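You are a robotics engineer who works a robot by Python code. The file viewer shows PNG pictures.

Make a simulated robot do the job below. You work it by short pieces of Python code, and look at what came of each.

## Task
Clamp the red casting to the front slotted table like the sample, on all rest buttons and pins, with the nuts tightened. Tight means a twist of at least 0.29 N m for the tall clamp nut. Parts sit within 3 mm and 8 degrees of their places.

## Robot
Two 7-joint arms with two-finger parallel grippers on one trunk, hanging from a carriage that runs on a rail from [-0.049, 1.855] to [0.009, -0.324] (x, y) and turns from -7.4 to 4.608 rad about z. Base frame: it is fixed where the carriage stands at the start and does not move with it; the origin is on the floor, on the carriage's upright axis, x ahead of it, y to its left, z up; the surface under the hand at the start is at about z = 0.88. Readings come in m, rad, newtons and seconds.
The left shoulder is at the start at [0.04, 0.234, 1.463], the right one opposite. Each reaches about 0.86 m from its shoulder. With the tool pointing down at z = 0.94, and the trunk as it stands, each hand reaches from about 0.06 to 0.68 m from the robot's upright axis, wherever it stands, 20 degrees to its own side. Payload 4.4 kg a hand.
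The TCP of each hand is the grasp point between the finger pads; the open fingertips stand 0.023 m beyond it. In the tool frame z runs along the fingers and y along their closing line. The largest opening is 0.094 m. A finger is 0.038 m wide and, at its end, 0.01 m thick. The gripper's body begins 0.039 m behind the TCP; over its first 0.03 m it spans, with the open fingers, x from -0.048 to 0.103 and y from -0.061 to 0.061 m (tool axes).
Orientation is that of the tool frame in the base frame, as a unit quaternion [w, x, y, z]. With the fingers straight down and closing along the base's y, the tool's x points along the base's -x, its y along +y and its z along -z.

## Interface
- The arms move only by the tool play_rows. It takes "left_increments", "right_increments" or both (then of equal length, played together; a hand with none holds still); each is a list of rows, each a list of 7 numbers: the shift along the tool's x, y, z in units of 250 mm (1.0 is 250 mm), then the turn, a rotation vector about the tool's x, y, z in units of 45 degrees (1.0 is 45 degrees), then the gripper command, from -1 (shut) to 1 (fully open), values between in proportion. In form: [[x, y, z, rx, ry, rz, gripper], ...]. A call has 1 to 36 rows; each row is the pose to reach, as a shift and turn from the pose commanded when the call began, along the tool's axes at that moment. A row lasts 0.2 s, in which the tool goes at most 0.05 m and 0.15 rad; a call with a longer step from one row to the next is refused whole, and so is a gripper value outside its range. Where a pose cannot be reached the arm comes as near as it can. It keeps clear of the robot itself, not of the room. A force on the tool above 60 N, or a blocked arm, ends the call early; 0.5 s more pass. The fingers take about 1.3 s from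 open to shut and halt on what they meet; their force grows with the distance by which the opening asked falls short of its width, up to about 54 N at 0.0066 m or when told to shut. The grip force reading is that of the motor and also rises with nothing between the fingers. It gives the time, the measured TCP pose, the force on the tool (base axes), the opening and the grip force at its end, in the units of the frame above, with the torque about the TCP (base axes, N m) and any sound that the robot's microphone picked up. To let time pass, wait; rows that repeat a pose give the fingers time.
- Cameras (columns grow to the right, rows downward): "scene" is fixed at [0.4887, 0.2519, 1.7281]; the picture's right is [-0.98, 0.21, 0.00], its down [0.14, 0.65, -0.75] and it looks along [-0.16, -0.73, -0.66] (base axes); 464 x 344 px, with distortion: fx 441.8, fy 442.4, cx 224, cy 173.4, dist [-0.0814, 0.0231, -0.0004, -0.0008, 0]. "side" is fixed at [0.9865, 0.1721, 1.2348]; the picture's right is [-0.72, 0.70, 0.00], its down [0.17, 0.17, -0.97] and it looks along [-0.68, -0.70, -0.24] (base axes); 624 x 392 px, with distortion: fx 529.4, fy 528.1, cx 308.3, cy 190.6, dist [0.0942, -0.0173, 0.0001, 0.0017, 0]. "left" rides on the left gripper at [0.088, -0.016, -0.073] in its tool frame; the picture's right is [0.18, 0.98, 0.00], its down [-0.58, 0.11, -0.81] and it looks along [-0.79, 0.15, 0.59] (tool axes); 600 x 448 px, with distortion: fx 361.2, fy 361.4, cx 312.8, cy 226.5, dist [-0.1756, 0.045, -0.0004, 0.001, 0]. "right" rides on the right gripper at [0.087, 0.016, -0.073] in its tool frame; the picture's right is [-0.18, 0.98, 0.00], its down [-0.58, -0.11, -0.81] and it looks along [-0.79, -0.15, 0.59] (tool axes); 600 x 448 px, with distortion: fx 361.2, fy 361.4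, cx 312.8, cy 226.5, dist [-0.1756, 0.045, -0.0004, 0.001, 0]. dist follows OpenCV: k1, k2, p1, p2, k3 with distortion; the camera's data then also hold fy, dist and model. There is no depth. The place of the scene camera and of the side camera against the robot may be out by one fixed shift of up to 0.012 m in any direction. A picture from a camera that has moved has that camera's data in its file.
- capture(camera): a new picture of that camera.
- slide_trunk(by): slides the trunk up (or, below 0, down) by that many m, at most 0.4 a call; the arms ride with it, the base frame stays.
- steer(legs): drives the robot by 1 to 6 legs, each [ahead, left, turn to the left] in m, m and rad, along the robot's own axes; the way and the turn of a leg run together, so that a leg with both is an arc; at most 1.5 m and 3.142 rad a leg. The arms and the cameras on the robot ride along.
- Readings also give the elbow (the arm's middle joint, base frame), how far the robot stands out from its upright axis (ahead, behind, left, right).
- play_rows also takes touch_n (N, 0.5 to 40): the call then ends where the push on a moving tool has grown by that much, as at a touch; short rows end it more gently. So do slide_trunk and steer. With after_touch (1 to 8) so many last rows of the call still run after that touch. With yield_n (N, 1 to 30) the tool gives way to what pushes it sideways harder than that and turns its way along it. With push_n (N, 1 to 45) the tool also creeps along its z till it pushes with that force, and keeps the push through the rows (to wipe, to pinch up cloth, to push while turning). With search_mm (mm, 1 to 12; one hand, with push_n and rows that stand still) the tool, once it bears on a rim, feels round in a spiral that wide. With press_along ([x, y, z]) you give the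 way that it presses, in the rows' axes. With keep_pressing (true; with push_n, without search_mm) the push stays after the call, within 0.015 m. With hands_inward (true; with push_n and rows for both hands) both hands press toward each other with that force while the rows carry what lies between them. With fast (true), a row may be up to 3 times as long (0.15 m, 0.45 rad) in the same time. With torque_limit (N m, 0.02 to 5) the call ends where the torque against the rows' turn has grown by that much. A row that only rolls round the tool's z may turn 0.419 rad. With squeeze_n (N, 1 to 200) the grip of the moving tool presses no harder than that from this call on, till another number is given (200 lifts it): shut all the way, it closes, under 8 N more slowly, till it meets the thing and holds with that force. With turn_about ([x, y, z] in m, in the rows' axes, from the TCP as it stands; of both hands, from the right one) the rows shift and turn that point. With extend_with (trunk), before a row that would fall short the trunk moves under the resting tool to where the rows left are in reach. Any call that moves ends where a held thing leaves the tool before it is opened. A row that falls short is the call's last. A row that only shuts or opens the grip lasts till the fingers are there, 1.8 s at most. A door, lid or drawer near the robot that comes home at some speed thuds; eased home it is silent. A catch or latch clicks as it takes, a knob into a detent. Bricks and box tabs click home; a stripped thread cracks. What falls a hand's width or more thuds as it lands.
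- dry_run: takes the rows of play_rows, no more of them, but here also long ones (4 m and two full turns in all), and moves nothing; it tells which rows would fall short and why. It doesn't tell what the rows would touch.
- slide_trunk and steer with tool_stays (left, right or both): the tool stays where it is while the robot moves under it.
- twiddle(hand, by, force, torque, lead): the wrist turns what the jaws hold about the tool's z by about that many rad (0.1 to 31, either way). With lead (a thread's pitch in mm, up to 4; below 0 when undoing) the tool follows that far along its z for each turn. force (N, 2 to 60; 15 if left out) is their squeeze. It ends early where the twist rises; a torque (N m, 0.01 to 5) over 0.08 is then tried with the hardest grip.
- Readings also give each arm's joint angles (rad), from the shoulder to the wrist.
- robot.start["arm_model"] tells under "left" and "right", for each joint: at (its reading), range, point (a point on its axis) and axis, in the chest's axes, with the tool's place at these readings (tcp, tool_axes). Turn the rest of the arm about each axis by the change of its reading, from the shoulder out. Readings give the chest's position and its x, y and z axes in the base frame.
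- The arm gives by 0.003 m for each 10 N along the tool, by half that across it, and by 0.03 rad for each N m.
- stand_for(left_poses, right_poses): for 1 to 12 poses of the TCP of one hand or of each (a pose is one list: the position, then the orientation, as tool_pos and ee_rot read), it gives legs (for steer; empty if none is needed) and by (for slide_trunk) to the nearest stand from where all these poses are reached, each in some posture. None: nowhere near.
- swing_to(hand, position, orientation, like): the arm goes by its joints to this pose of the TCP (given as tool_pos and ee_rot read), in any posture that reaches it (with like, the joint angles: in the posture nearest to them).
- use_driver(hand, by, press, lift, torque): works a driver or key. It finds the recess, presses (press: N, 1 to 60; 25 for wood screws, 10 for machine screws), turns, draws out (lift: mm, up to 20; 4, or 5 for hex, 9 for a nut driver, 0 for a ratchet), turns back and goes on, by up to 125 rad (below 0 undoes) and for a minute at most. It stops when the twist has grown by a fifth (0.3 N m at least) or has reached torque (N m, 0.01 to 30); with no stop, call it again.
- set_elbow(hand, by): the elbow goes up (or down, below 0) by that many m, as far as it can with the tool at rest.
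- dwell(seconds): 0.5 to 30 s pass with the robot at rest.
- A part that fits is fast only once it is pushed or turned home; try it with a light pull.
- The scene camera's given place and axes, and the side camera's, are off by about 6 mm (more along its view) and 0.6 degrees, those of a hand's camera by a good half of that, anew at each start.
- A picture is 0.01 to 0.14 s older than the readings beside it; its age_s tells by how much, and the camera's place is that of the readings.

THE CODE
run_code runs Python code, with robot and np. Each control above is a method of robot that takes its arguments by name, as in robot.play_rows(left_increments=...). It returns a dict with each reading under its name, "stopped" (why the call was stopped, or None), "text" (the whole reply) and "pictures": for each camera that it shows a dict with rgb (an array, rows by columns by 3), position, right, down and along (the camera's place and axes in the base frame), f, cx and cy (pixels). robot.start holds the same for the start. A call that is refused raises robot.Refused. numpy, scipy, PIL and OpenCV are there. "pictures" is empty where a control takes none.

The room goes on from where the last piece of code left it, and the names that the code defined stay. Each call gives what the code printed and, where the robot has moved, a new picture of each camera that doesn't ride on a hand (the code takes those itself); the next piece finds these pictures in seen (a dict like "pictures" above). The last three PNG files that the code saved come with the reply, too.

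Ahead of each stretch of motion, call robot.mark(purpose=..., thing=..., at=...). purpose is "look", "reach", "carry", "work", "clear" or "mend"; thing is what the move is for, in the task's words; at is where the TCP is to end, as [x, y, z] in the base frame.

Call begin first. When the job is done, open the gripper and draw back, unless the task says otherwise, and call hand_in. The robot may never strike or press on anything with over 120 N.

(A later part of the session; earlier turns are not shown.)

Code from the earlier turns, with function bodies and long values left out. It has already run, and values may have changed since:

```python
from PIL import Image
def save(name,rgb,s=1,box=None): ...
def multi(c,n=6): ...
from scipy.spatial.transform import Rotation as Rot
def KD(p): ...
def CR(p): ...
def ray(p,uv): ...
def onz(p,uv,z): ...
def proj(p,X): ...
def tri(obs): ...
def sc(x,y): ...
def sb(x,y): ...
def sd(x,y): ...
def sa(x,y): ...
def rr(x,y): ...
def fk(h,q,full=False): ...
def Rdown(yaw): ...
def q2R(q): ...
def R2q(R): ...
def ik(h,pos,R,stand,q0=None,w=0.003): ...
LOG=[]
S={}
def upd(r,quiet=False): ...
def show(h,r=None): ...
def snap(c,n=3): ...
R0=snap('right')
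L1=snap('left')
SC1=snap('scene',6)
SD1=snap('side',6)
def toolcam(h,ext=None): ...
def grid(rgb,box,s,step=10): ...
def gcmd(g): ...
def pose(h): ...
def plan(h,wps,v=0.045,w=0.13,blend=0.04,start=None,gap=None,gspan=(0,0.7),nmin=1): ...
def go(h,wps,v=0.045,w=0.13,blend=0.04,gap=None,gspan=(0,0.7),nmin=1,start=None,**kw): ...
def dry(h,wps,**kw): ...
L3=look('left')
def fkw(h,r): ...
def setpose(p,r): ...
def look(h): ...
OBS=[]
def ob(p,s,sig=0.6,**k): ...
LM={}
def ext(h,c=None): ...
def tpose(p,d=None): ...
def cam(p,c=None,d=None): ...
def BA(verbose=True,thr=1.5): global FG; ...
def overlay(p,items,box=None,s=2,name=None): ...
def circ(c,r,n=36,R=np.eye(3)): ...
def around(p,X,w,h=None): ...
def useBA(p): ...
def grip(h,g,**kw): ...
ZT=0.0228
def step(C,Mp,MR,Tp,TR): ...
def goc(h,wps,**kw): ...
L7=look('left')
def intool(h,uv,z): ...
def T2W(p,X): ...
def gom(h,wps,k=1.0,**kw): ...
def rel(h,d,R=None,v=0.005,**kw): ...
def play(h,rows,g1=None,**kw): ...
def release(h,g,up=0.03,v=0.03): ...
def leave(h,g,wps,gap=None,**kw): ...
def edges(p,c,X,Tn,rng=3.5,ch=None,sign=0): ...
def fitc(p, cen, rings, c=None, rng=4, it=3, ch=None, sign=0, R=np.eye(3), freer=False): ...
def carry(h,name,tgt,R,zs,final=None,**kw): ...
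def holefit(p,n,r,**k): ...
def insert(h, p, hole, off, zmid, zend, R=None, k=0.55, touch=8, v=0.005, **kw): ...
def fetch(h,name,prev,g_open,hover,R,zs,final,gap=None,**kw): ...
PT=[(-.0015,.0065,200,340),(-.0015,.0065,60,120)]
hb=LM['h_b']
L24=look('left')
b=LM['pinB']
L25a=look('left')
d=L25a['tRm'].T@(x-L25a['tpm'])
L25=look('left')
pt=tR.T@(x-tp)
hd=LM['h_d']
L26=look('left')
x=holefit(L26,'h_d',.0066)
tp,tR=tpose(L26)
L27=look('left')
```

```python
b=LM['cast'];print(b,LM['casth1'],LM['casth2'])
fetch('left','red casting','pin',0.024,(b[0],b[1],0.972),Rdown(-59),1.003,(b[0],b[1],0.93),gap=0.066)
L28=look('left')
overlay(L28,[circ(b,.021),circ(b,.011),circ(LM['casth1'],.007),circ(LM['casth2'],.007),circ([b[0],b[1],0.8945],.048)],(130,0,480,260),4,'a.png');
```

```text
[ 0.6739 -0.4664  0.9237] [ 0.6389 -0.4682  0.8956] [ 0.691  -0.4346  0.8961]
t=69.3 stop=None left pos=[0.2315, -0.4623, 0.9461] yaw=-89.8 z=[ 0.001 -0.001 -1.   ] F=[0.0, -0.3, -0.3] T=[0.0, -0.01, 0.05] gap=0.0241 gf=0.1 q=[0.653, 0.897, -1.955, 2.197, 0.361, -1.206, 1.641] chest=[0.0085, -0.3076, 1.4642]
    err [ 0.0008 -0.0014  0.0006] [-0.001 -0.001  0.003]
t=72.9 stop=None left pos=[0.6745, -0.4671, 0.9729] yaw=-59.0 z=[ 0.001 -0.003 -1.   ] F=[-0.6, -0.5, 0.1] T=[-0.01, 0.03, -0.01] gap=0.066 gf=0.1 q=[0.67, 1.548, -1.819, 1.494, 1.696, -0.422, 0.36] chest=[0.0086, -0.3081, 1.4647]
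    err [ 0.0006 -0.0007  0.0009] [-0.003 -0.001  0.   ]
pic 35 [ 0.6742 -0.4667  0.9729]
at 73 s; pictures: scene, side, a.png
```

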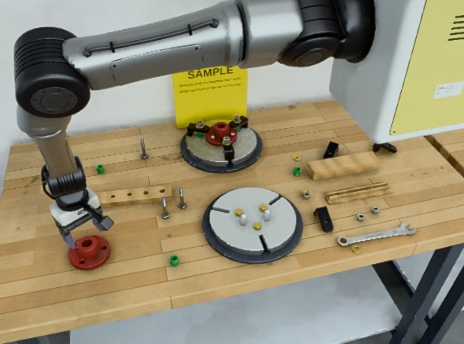

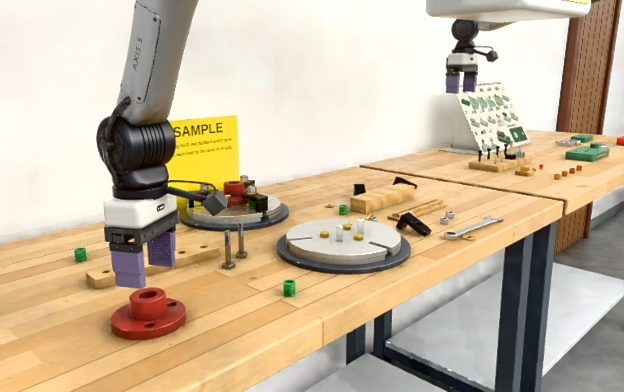

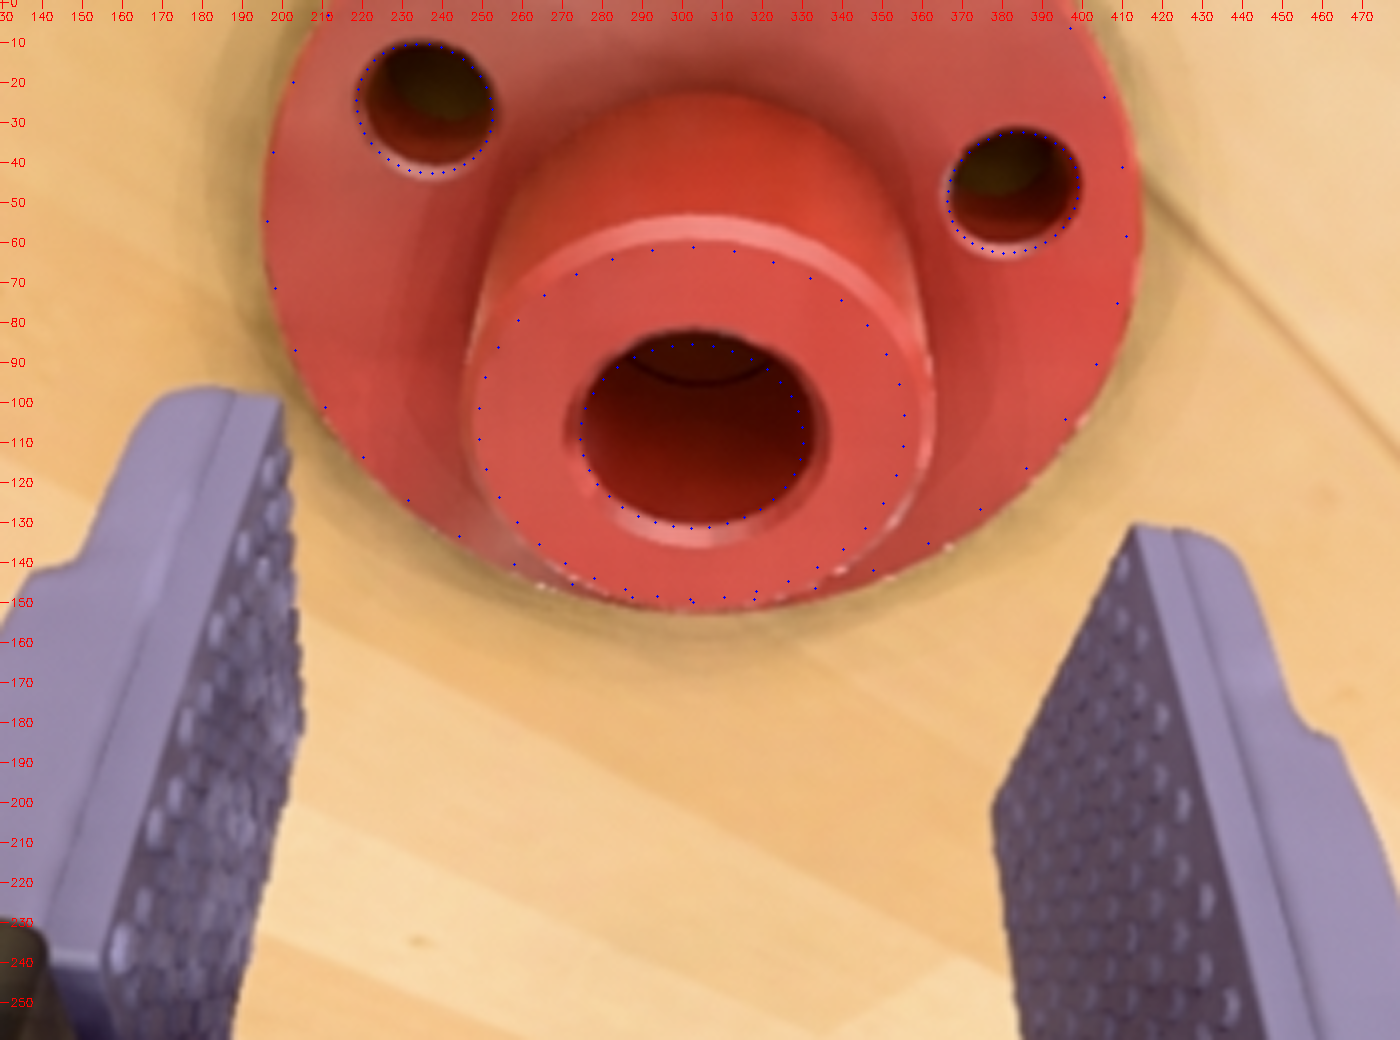

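```python
ob(L28,1,.5,cast=(303.8,109.7),casth1=(236.3,27.0),casth2=(382.8,48.0));BA(False);useBA(L28)
b=LM['cast'];print(b,LM['casth1'],LM['casth2'])
gom('left',[((b[0],b[1],b[2]+ZT-0.017),Rdown(-59))],k=0.6,v=0.02,gap=0.056)
grip('left',0.0,squeeze_n=200)
L29=look('left')
overlay(L29,[circ(b,.0215),circ(LM['casth1'],.0076),circ(LM['casth2'],.0076)],(150,30,450,260),4,'a.png');
```

```text
FG [0.001  0.0186 0.0228] chi 98.3 188
[ 0.6742 -0.4661  0.9238] [ 0.639  -0.4681  0.8956] [ 0.691  -0.4347  0.896 ]
t=74.4 stop=None left pos=[0.6748, -0.4647, 0.9311] yaw=-59.0 z=[-0.    -0.004 -1.   ] F=[0.0, 0.3, 0.2] T=[-0.04, 0.01, 0.03] gap=0.0562 gf=0.0 q=[0.602, 1.44, -1.831, 1.365, 1.82, -0.353, 0.264] chest=[0.0086, -0.308, 1.4647]
    err [0.0007 0.0011 0.002 ] [-0.004  0.     0.   ]
t=75.7 stop=None left pos=[0.6752, -0.4642, 0.9307] yaw=-59.2 z=[-0.001 -0.002 -1.   ] F=[0.1, -1.7, 0.0] T=[0.15, -0.29, -0.03] gap=0.0477 gf=54.0 q=[0.602, 1.44, -1.831, 1.367, 1.815, -0.354, 0.265] chest=[0.0084, -0.3082, 1.4646]
    err [0.0011 0.0016 0.0016] [-0.002  0.001 -0.003]
pic 36 [ 0.6748 -0.4652  0.9306]
at 76 s; pictures: scene, side, a.png
```

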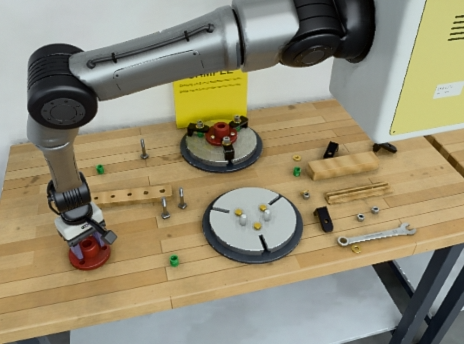

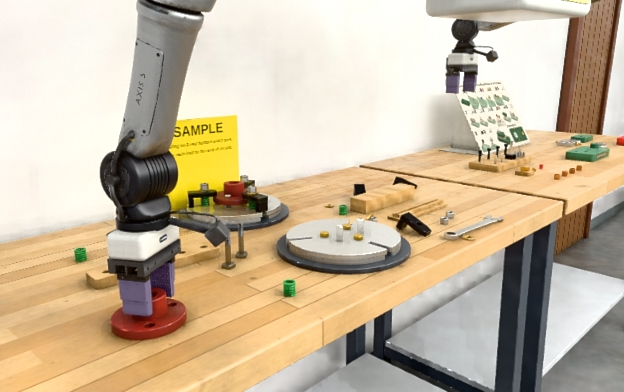

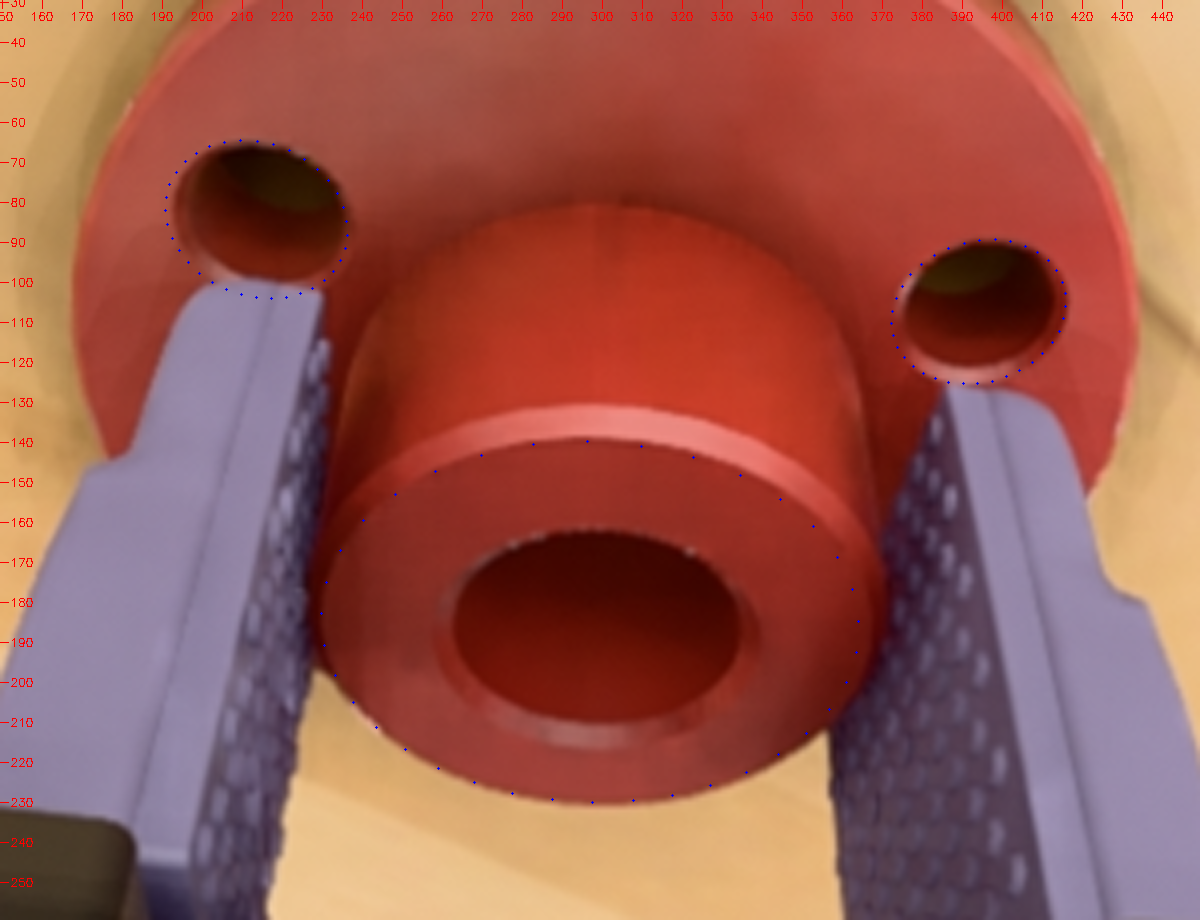

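```python
tp,tR=tpose(L29)
CH=[(-.001,.0066,0,359)]
h1=fitc(L29,LM['casth1'],[(0,.0077,60,200)],rng=3);h2=fitc(L29,LM['casth2'],[(0,.0077,60,200)],rng=3)
cc=fitc(L29,b,[(0,.0215,70,170),(-.0015,.023,250,350)],rng=3)
for X in(h1,h2,cc):print(tR.T@(X-tp))
HT=[tR.T@(X-tp) for X in(h1,h2,cc)]
FC=(LM['h_a']+LM['h_c']+LM['h_e'])/3;print(FC,LM['h_b']-FC,LM['h_d']-FC)
dv=LM['h_b']-LM['h_d'];dt=HT[1]-HT[0]
yaw=-90+np.degrees(np.arctan2(dv[1],dv[0])-np.arctan2(dt[0],dt[1]));print(yaw,np.linalg.norm(dv[:2]),np.linalg.norm(dt[:2]))
mid=(LM['h_b']+LM['h_d'])/2;Rt=Rdown(yaw);tg=mid-Rt@((HT[0]+HT[1])/2);print(tg)
carry('left','red casting',(tg[0],tg[1],1.0),Rt,1.025,final=(tg[0],tg[1],0.967),blend=0.04,v=0.04)
L30=look('left')
overlay(L30,[T2W(L30,circ(HT[0],.0077)),T2W(L30,circ(HT[1],.0077)),T2W(L30,circ(HT[2],.0215)),circ(FC,.1,90),circ(LM['h_c']+[0,0,.008],.008)],None,2,'a.png');
```

```text
fit [ 0.6397 -0.4681  0.8956] dr 0.00 rms 0.26 uv [215.4  86.2]
   fit [ 0.6915 -0.4347  0.896 ] dr 0.00 rms 0.42 uv [395.1 109.1]
   fit [ 0.6744 -0.4656  0.9238] dr 0.00 rms 0.96 uv [298.6 191.1]
[ 0.0156 -0.0316  0.035 ]
[0.0176 0.0301 0.0345]
[-0.0002 -0.0005  0.0068]
[ 0.2629 -0.4767  0.9088] [0.0305 0.0186 0.0001] [-0.0317  0.0167 -0.0004]
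-90.1820270420521 0.06222054799270618 0.061689399380135033
[ 0.263  -0.4756  0.9434]
t=79.3 stop=None left pos=[0.2624, -0.4763, 1.0021] yaw=-89.8 z=[-0.001  0.004 -1.   ] F=[-0.7, 0.8, -10.5] T=[0.04, -0.03, -0.01] gap=0.0477 gf=53.6 q=[0.667, 1.058, -1.836, 2.347, 0.457, -1.248, 1.511] chest=[0.0075, -0.3078, 1.4634]
    err [-0.0006 -0.0007  0.0021] [0.004 0.001 0.006]
pic 37 [ 0.2626 -0.4764  1.0019]
at 79 s; pictures: scene, side, a.png
```

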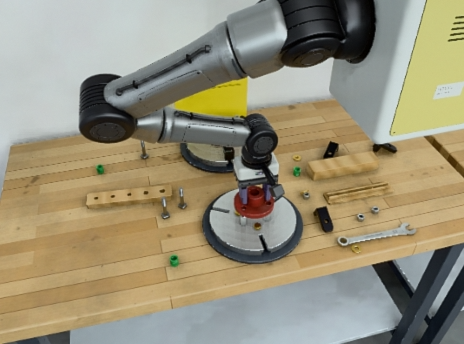

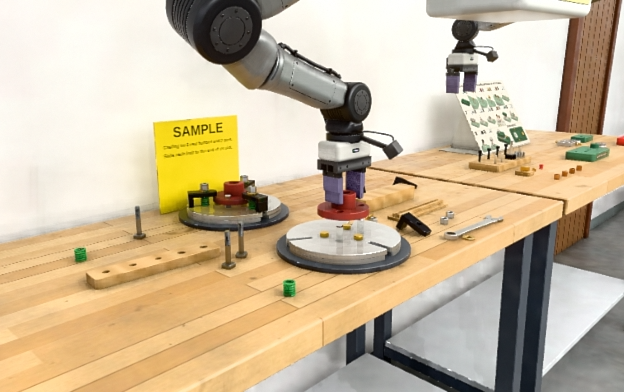

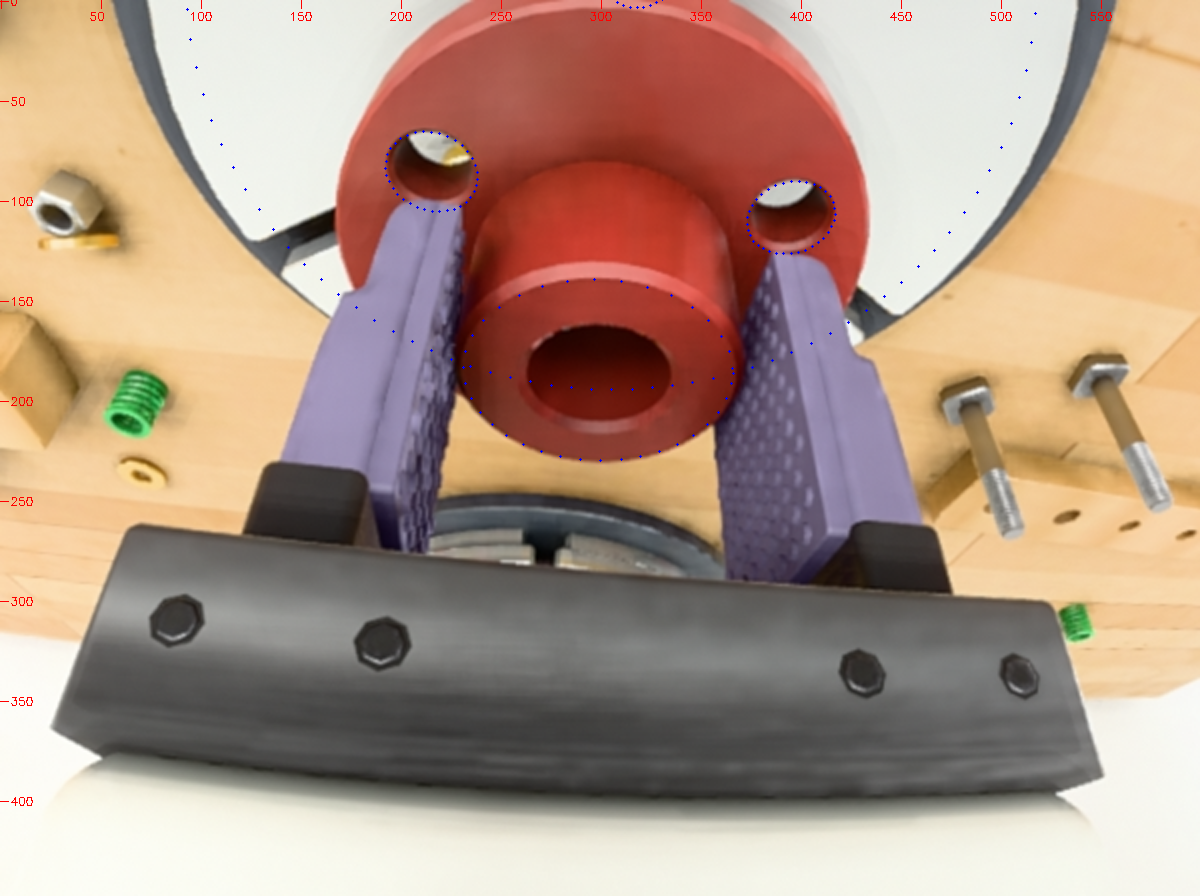

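```python
print(L30['tRm']@HT[0]+L30['tpm']-LM['h_d'],L30['tRm']@HT[1]+L30['tpm']-LM['h_b'])
insert('left',L30,mid,(HT[0]+HT[1])/2+[0,0,0.013],0.992,0.960,k=0.8,touch=12)
L31=look('left')
overlay(L31,[T2W(L31,circ(HT[0],.0077)),T2W(L31,circ(HT[1],.0077)),T2W(L31,circ(HT[2],.0215))],(100,0,500,260),3,'a.png');
sdp=snap('side',4);overlay(sdp,[],around(sdp,FC+[0,0,.02],50,35),10,'b.png');
```

```text
[-0.0003 -0.0008  0.0586] [-0.0008 -0.0005  0.0586]
t=82.0 stop=stopped in row 11 (left hand): the force on the tool changed by as much as was asked; the commanded pose now lies on the row's line, as far along as the tool got left pos=[0.264, -0.4759, 0.9671] yaw=-89.8 z=[-0.001 -0.001 -1.   ] F=[-0.5, 0.1, -9.0] T=[0.0, -0.01, -0.02] gap=0.0477 gf=53.8 q=[0.614, 1.021, -1.834, 2.244, 0.415, -1.185, 1.506] chest=[0.0075, -0.3079, 1.4633]
    err [ 0.0005 -0.0008  0.    ] [-0.001  0.001  0.006]
pic 38 [ 0.2635 -0.4753  0.9664]
at 82 s; pictures: scene, side, a.png, b.png
```

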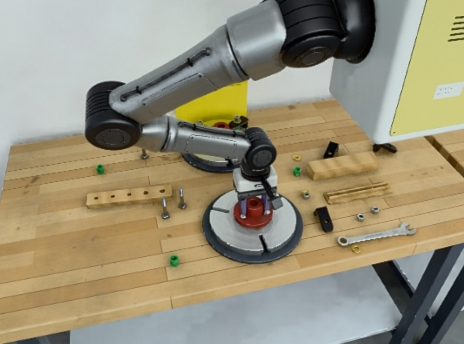

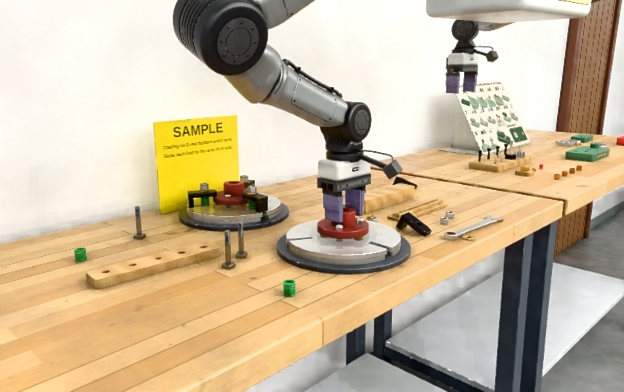

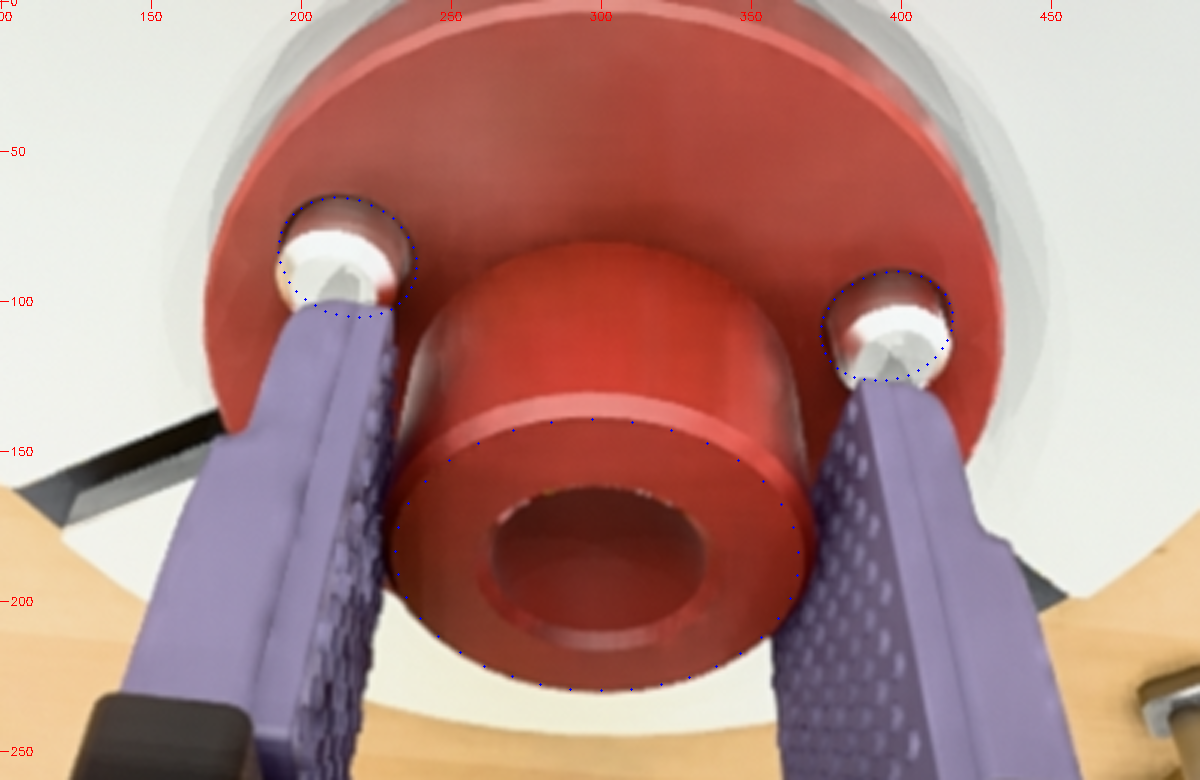

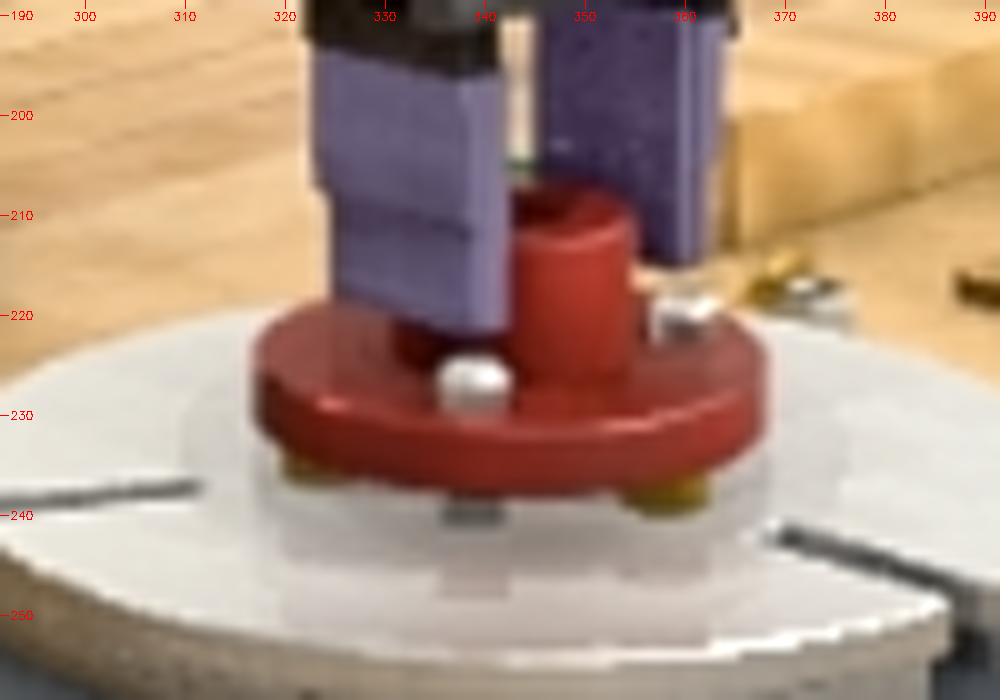

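```python
ZP=0.9087
c7=cam(L7)
x=fitc(L7,[FC[0],FC[1],ZP],[(0,.107,-15,40),(0,.107,140,195)],rng=5,freer=True,ch=[.3,.4,.3],sign=1)
x=fitc(L1,[FC[0],FC[1],ZP],[(0,.107,225,290),(0,.107,150,200)],rng=3,freer=True,ch=[.3,.4,.3],sign=1)
x=fitc(L1,[FC[0],FC[1],.889],[(0,.125,215,250),(0,.125,150,200)],rng=4,freer=True)
def pol(X): d=np.array(X)-FC;return np.round([np.hypot(d[0],d[1])*1e3,np.degrees(np.arctan2(d[1],d[0]))],1)
for p,uv in[(L7,(304,29)),(L7,(335.5,33.5)),(L7,(191.5,174.5)),(L7,(201,186)),(L26,(440.3,159.7)),(L26,(425.7,169.3)),(L26,(478,191.5)),(L26,(464.5,198)),(L7,(130,195.5)),(L7,(143.5,204))]:
    print(uv,pol(onz(cam(p),uv,ZP)))
ob(L30,2,1.0,nut3=(54,215),spr3=(128,422),w1=(142,473),bolt2top=(1012,531),bolt3top=(1159,504),rackhole=(1067,517))
OBS[:]=[o for o in OBS if not(o[0]==L30['id'] and o[1]=='rackhole')]
BA(False)
for n in('bolt1top','bolt2top','bolt3top','nut3','spr1','spr2','spr3','w1'):print(n,LM[n])
overlay(L24,[],(0,70,150,230),7,'a.png');overlay(L30,['bolt2top','bolt3top'],(455,160,600,280),8,'b.png')
overlay(SD1,[],(360,230,420,275),18,'c.png');
```

```text
fit [ 0.2631 -0.4767  0.9087] dr 2.38 rms 0.10 uv [298.8 148.9]
   fit [ 0.2624 -0.4766  0.9087] dr 3.27 rms 0.09 uv [566.   77.2]
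   fit [ 0.258 -0.479  0.889] dr 1.02 rms 0.55 uv [553.4  67.9]
(304, 29) [61.6 96.9]
(335.5, 33.5) [61.7 85.6]
(191.5, 174.5) [  61.9 -153.2]
(201, 186) [  62.4 -144. ]
(440.3, 159.7) [ 62.3 -23.1]
(425.7, 169.3) [ 62.  -32.9]
(478, 191.5) [106.1 -25.4]
(464.5, 198) [104.7 -30.7]
(130, 195.5) [ 108.4 -151.2]
(143.5, 204) [ 106. -146.]
FG [0.001  0.0187 0.0228] chi 373.0 198
  res 37 bolt2top [ 73.3 -12.9]
  res 37 bolt3top [ 23.7 -56.5]
bolt1top [ 0.5123 -0.8158  0.947 ]
bolt2top [ 0.4784 -0.5536  0.9482]
bolt3top [ 0.4421 -0.4961  0.9485]
nut3 [ 0.0932 -0.5384  0.893 ]
spr1 [ 0.6449 -0.7741  0.9015]
spr2 [ 0.476  -0.3953  0.9027]
spr3 [ 0.0862 -0.6384  0.8996]
w1 [ 0.0604 -0.7082  0.8819]
at 82 s; pictures: a.png, b.png, c.png
```

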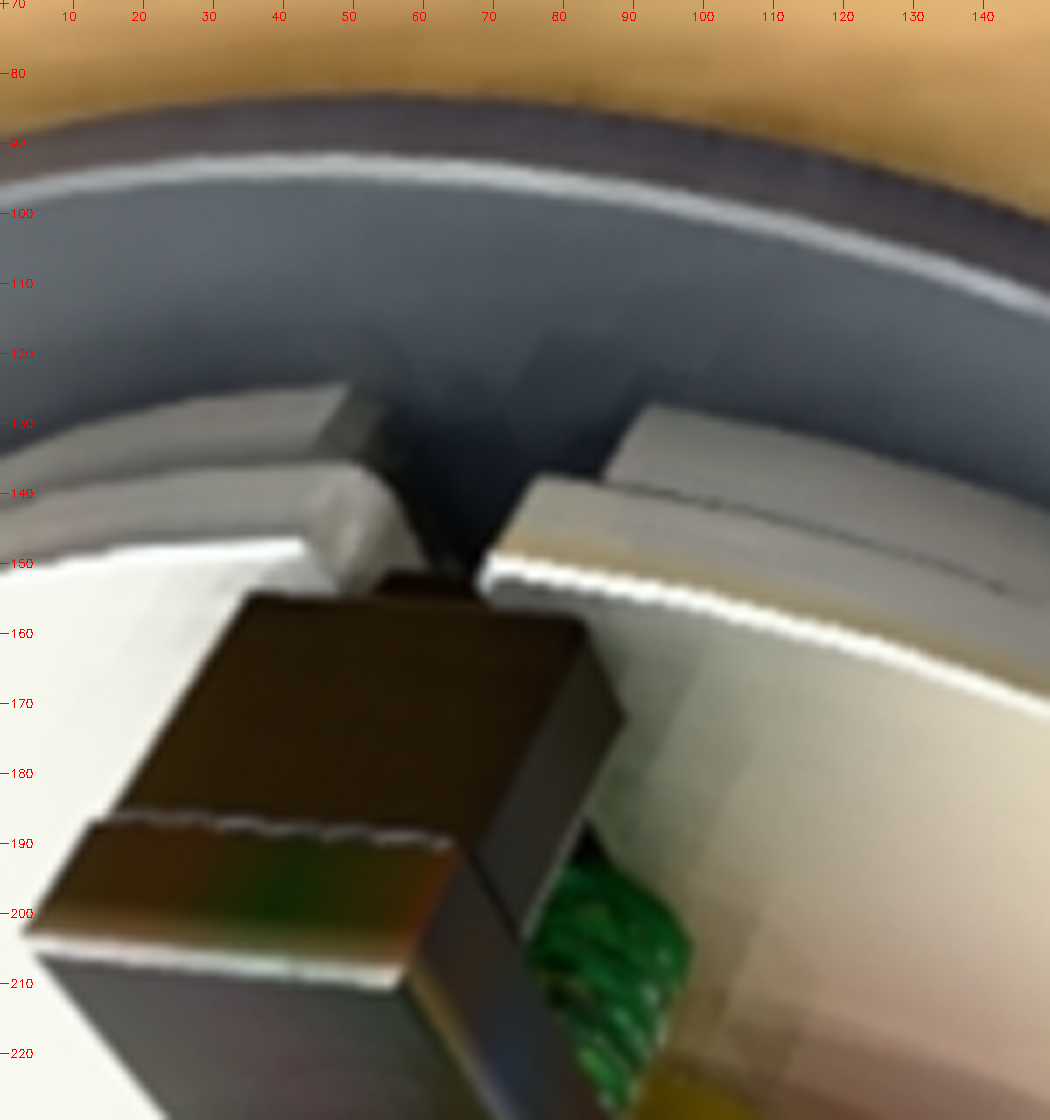

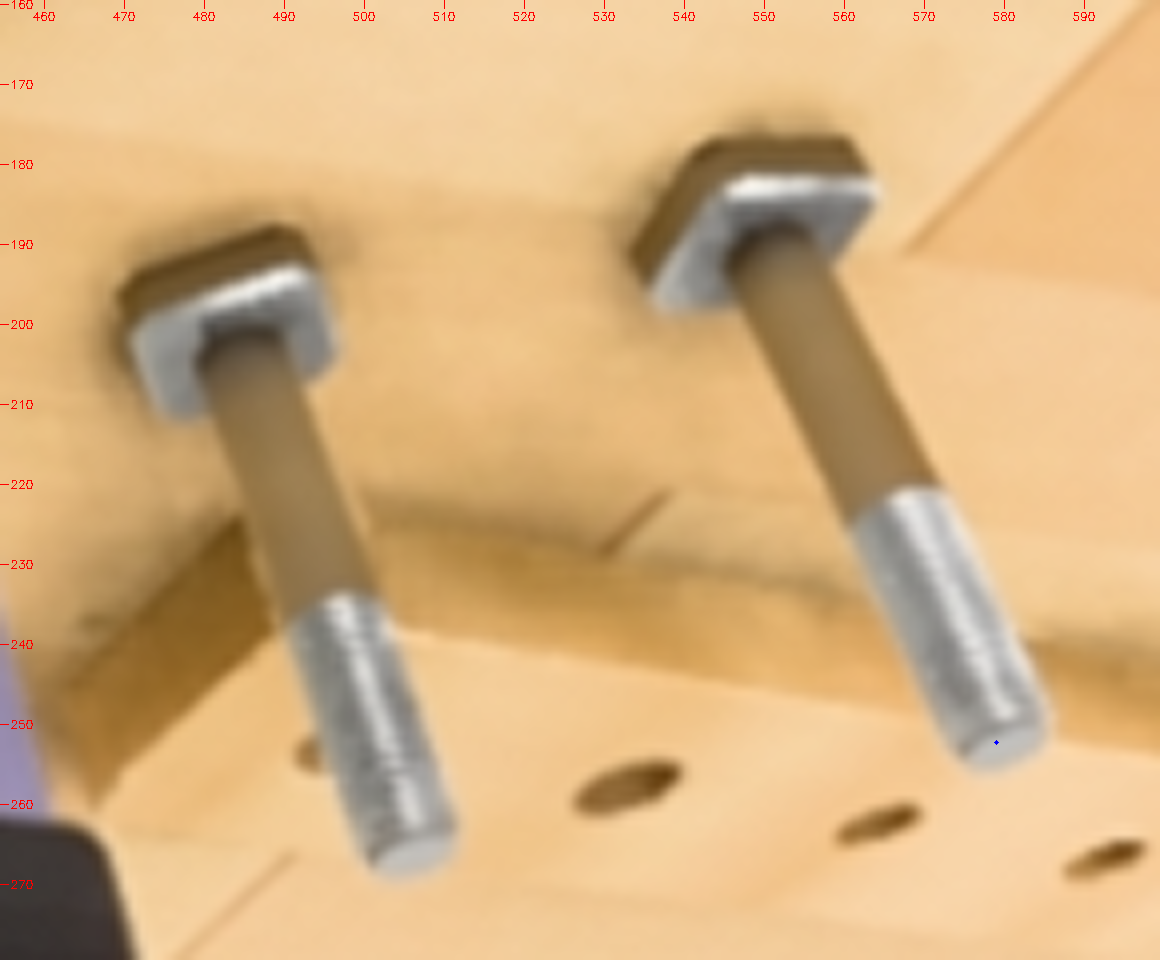

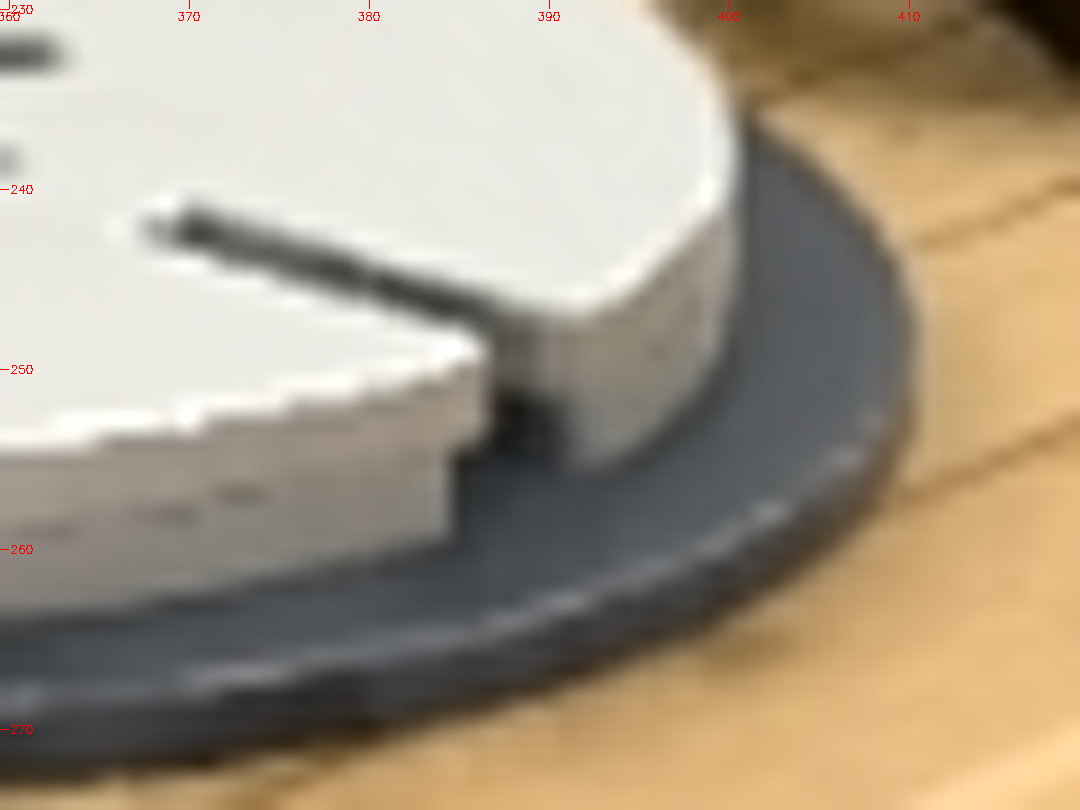

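```python
OBS[:]=[o for o in OBS if not(o[0]==L30['id'] and o[1].startswith('bolt'))]
SC2=snap('scene',6);SD2=snap('side',6)
ob(L30,1,.6,bolt2top=(579,253),bolt3n=(506,266.5))
Image.fromarray(np.vstack([grid(SC1['rgb'],(50,120,440,285),3,50),grid(SC2['rgb'],(50,120,440,285),3,50)])).save('a.png')
Image.fromarray(np.hstack([grid(SC2['rgb'],(155,165,205,230),10),grid(SD2['rgb'],(210,210,270,275),10)])).save('b.png')
for r in LOG[5:16]: print(r['time'],r['left_tool_pos'],r['left_elbow'],r['left_contact_force'],[l for l in r['text'].split('\n') if 'sound' in l or 'hear' in l])
```

```text
13.6 [0.5687, -0.6403, 0.9291] [0.5866, -0.4389, 1.3486] [0.7, 0.8, -0.3] []
14.8 [0.5674, -0.6405, 0.9291] [0.5866, -0.4389, 1.3486] [0.5, -0.4, 1.3] []
17.8 [0.2585, -0.4407, 0.9756] [0.5546, -0.4336, 1.2768] [-0.5, -0.2, -0.6] []
19.2 [0.2615, -0.4386, 0.9531] [0.5521, -0.4322, 1.2679] [-0.9, -0.1, 0.6] []
21.2 [0.2615, -0.4384, 0.933] [0.5433, -0.436, 1.2604] [-0.1, 0.0, -0.4] []
21.9 [0.262, -0.4369, 0.9342] [0.5445, -0.4354, 1.2579] [-0.7, 0.0, 0.4] []
25.1 [0.6102, -0.6437, 0.9437] [0.5879, -0.4412, 1.3611] [0.4, 0.2, -0.1] []
26.1 [0.6111, -0.6432, 0.9296] [0.5866, -0.4442, 1.3505] [-0.1, 0.2, 0.5] []
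27.2 [0.611, -0.6434, 0.9295] [0.5853, -0.4432, 1.3489] [-0.3, 0.5, 1.0] []
30.0 [0.2932, -0.4952, 0.9618] [0.5659, -0.4445, 1.3005] [-0.1, -0.6, 0.3] []
32.6 [0.2951, -0.4951, 0.9338] [0.5582, -0.4475, 1.2873] [-0.2, -0.3, 0.4] []
at 82 s; pictures: a.png, b.png
```

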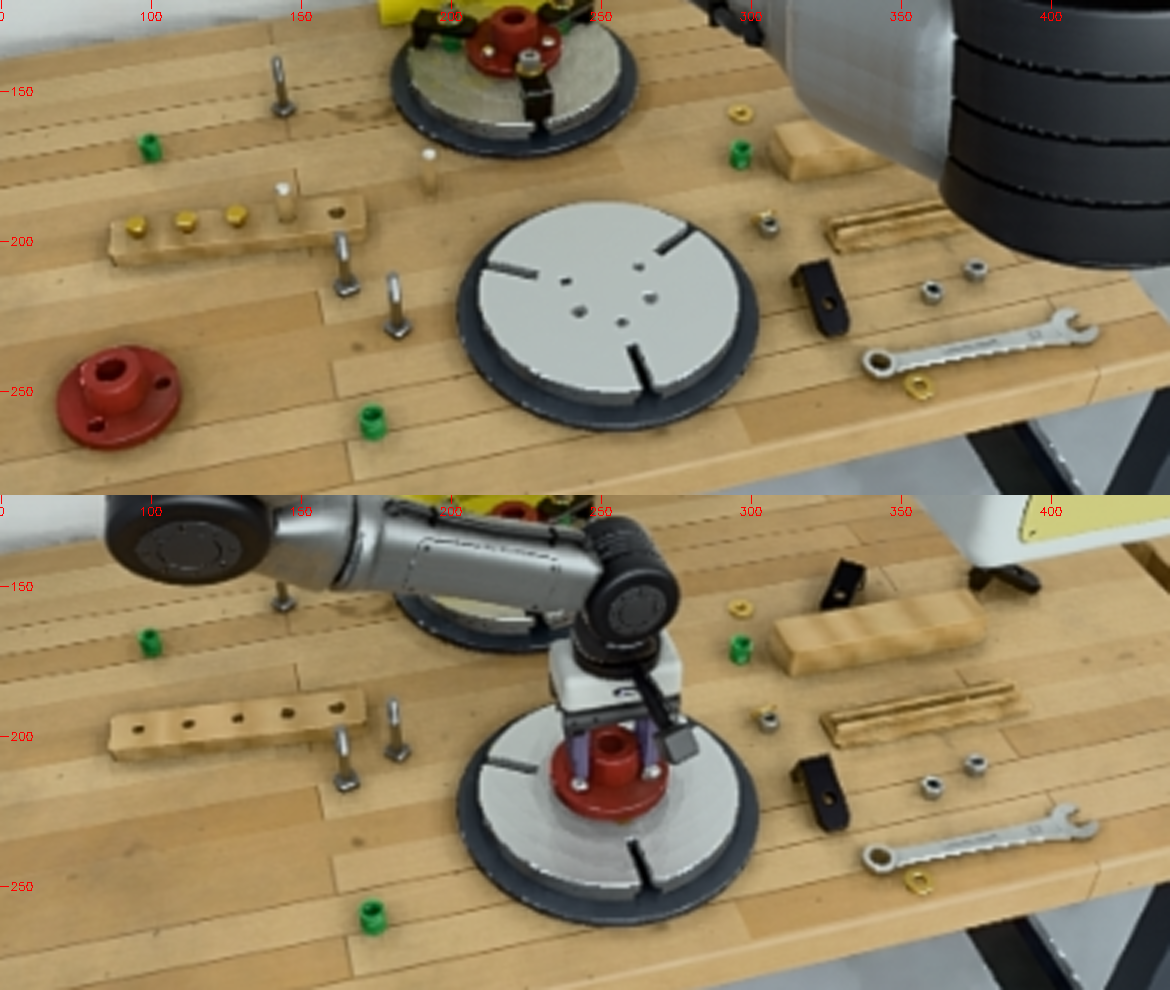

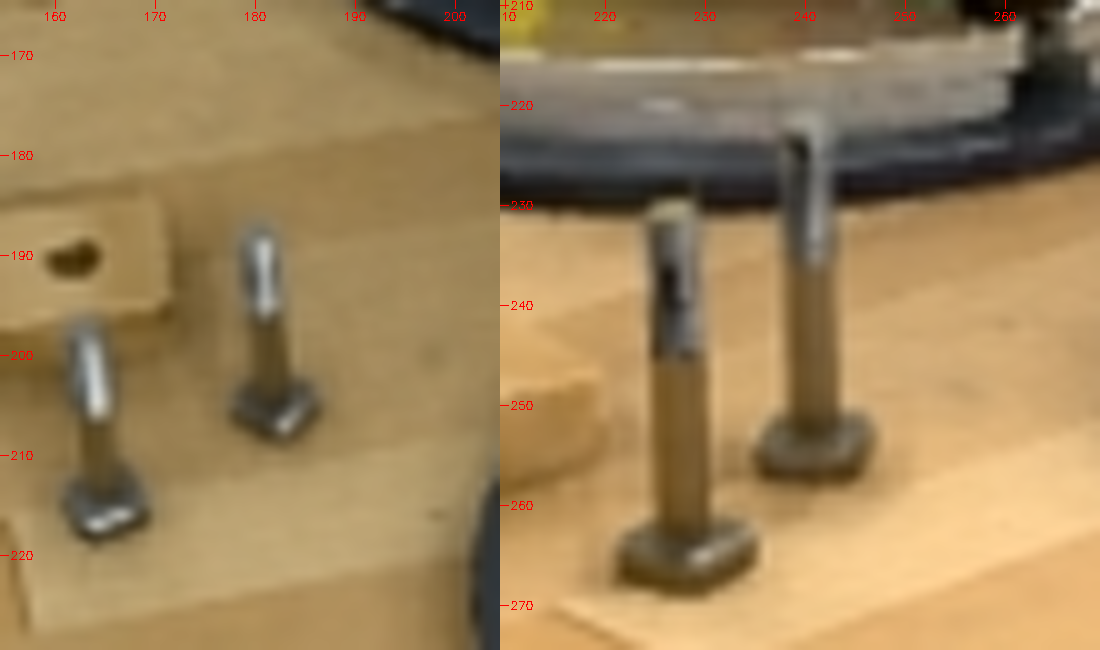

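```python
ob(SC2,1,.5,bolt3n=(180.6,188.3));ob(SD2,1,.5,bolt3n=(240.3,222.2));BA(False);print(LM['bolt3n'],LM['bolt2top'])
def sq(c,a,ang,z,n=8):
    R=Rot.from_euler('z',ang,degrees=True).as_matrix();t=np.linspace(-a,a,n);o=np.ones(n)*a
    X=np.vstack([np.c_[t,o],np.c_[t,-o],np.c_[o,t],np.c_[-o,t]]);return np.c_[X,np.zeros(len(X))]@R.T+[c[0],c[1],z]
def headang(p,pts,z=0.887):
    X=onz(cam(p),np.array(pts,float),z);d=np.diff(X,axis=0);print(np.degrees(np.arctan2(d[:,1],d[:,0])).round(1),(np.linalg.norm(d,axis=1)*1e3).round(1))
f=lambda *a:[(455+(x+.5)/8-.5,160+(y+.5)/8-.5) for x,y in a]
headang(L30,f((172,428),(128,333),(308,258),(345,362)));headang(L30,f((645,312),(728,172),(888,174)))
c=cam(L24);A=onz(c,(93.5,127),0.890);print(A)
for uv in[(86,138.5)]:
    zs=np.linspace(.89,.91,201);e=[np.linalg.norm(proj(c,[A[0],A[1],z])-uv) for z in zs];print(zs[np.argmin(e)],min(e))
B=onz(c,(49.5,124),0.890);print(np.linalg.norm(A-B))
print(np.linalg.norm(onz(c,(76,137.5),.899)-onz(c,(51,135.7),.899)))
overlay(L3,[sq(LM['bolt1top'],.008,45,.887)],(70,135,130,190),12,'a.png');
overlay(R0,[sq(LM['bolt1top'],.008,45,.887)],(95,125,140,165),14,'b.png');
```

```text
FG [0.001  0.0187 0.0228] chi 103.2 199
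[ 0.4301 -0.5796  0.9484] [ 0.4783 -0.5536  0.9484]
[134.9  48.9 -45.4] [19.  19.3 19.6]
[105.2  11.8] [21.6 18.5]
[ 0.2823 -0.7066  0.89  ]
0.8995 0.8464229422027104
0.025541018865987076
0.014183965065600034
at 82 s; pictures: a.png, b.png
```

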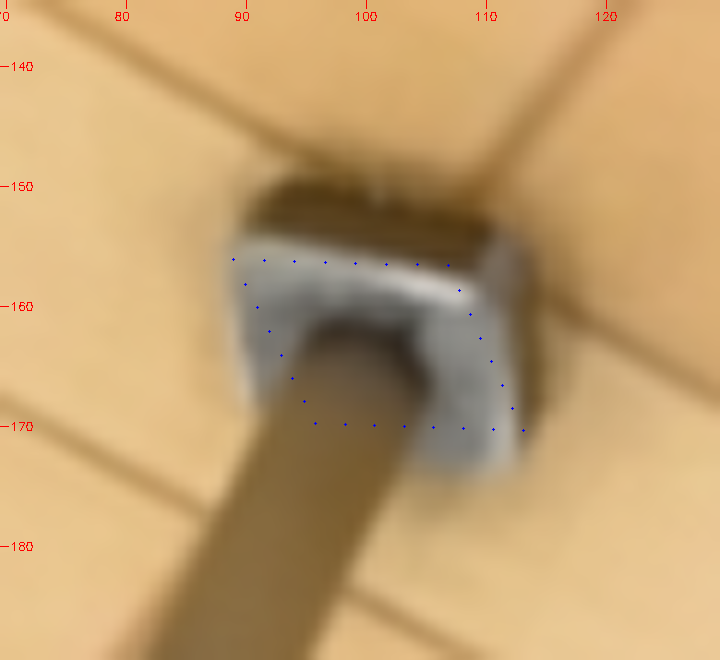

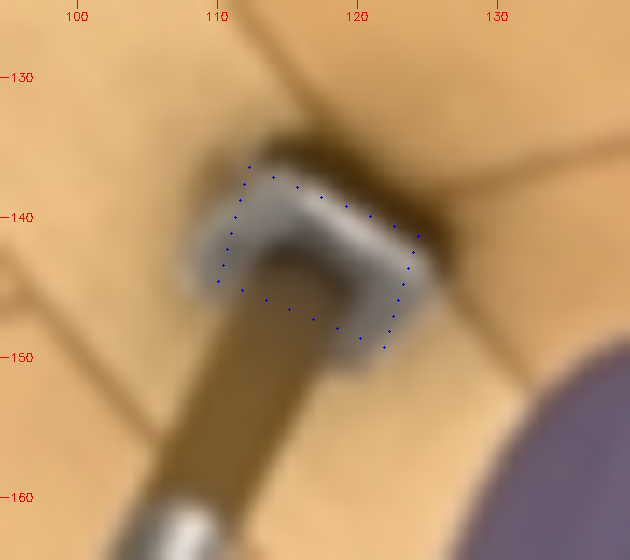

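```python
b=LM['bolt3n']
fetch('left','bolt','red casting',0.062,(b[0],b[1],0.982),Rdown(-44),1.008,(b[0],b[1],0.95),gap=0.026,blend=0.025)
L32=look('left')
BTp=[(-.0008,.004,0,359)]
overlay(L32,[circ(b,.0035),sq(b,.009,46,.887),'bolt2top'],(230,20,380,190),6,'a.png');
```

```text
t=82.9 stop=None left pos=[0.2648, -0.476, 0.9664] yaw=-90.0 z=[-0.001 -0.001 -1.   ] F=[-0.6, 0.5, -0.1] T=[0.01, 0.0, -0.01] gap=0.0614 gf=0.0 q=[0.614, 1.023, -1.833, 2.244, 0.415, -1.182, 1.504] chest=[0.0077, -0.3079, 1.4635]
    err [ 0.0013 -0.0009 -0.0007] [-0.001  0.001  0.003]
t=85.3 stop=None left pos=[0.4312, -0.5792, 0.9817] yaw=-43.8 z=[ 0.001  0.002 -1.   ] F=[0.4, 0.1, 1.2] T=[0.04, -0.02, 0.02] gap=0.026 gf=0.1 q=[0.723, 1.29, -1.637, 1.958, 0.906, -0.894, 1.676] chest=[0.0075, -0.308, 1.4659]
    err [ 0.0011  0.0004 -0.0003] [ 0.002 -0.001  0.004]
pic 42 [ 0.4315 -0.5795  0.9818]
at 85 s; pictures: scene, side, a.png
```

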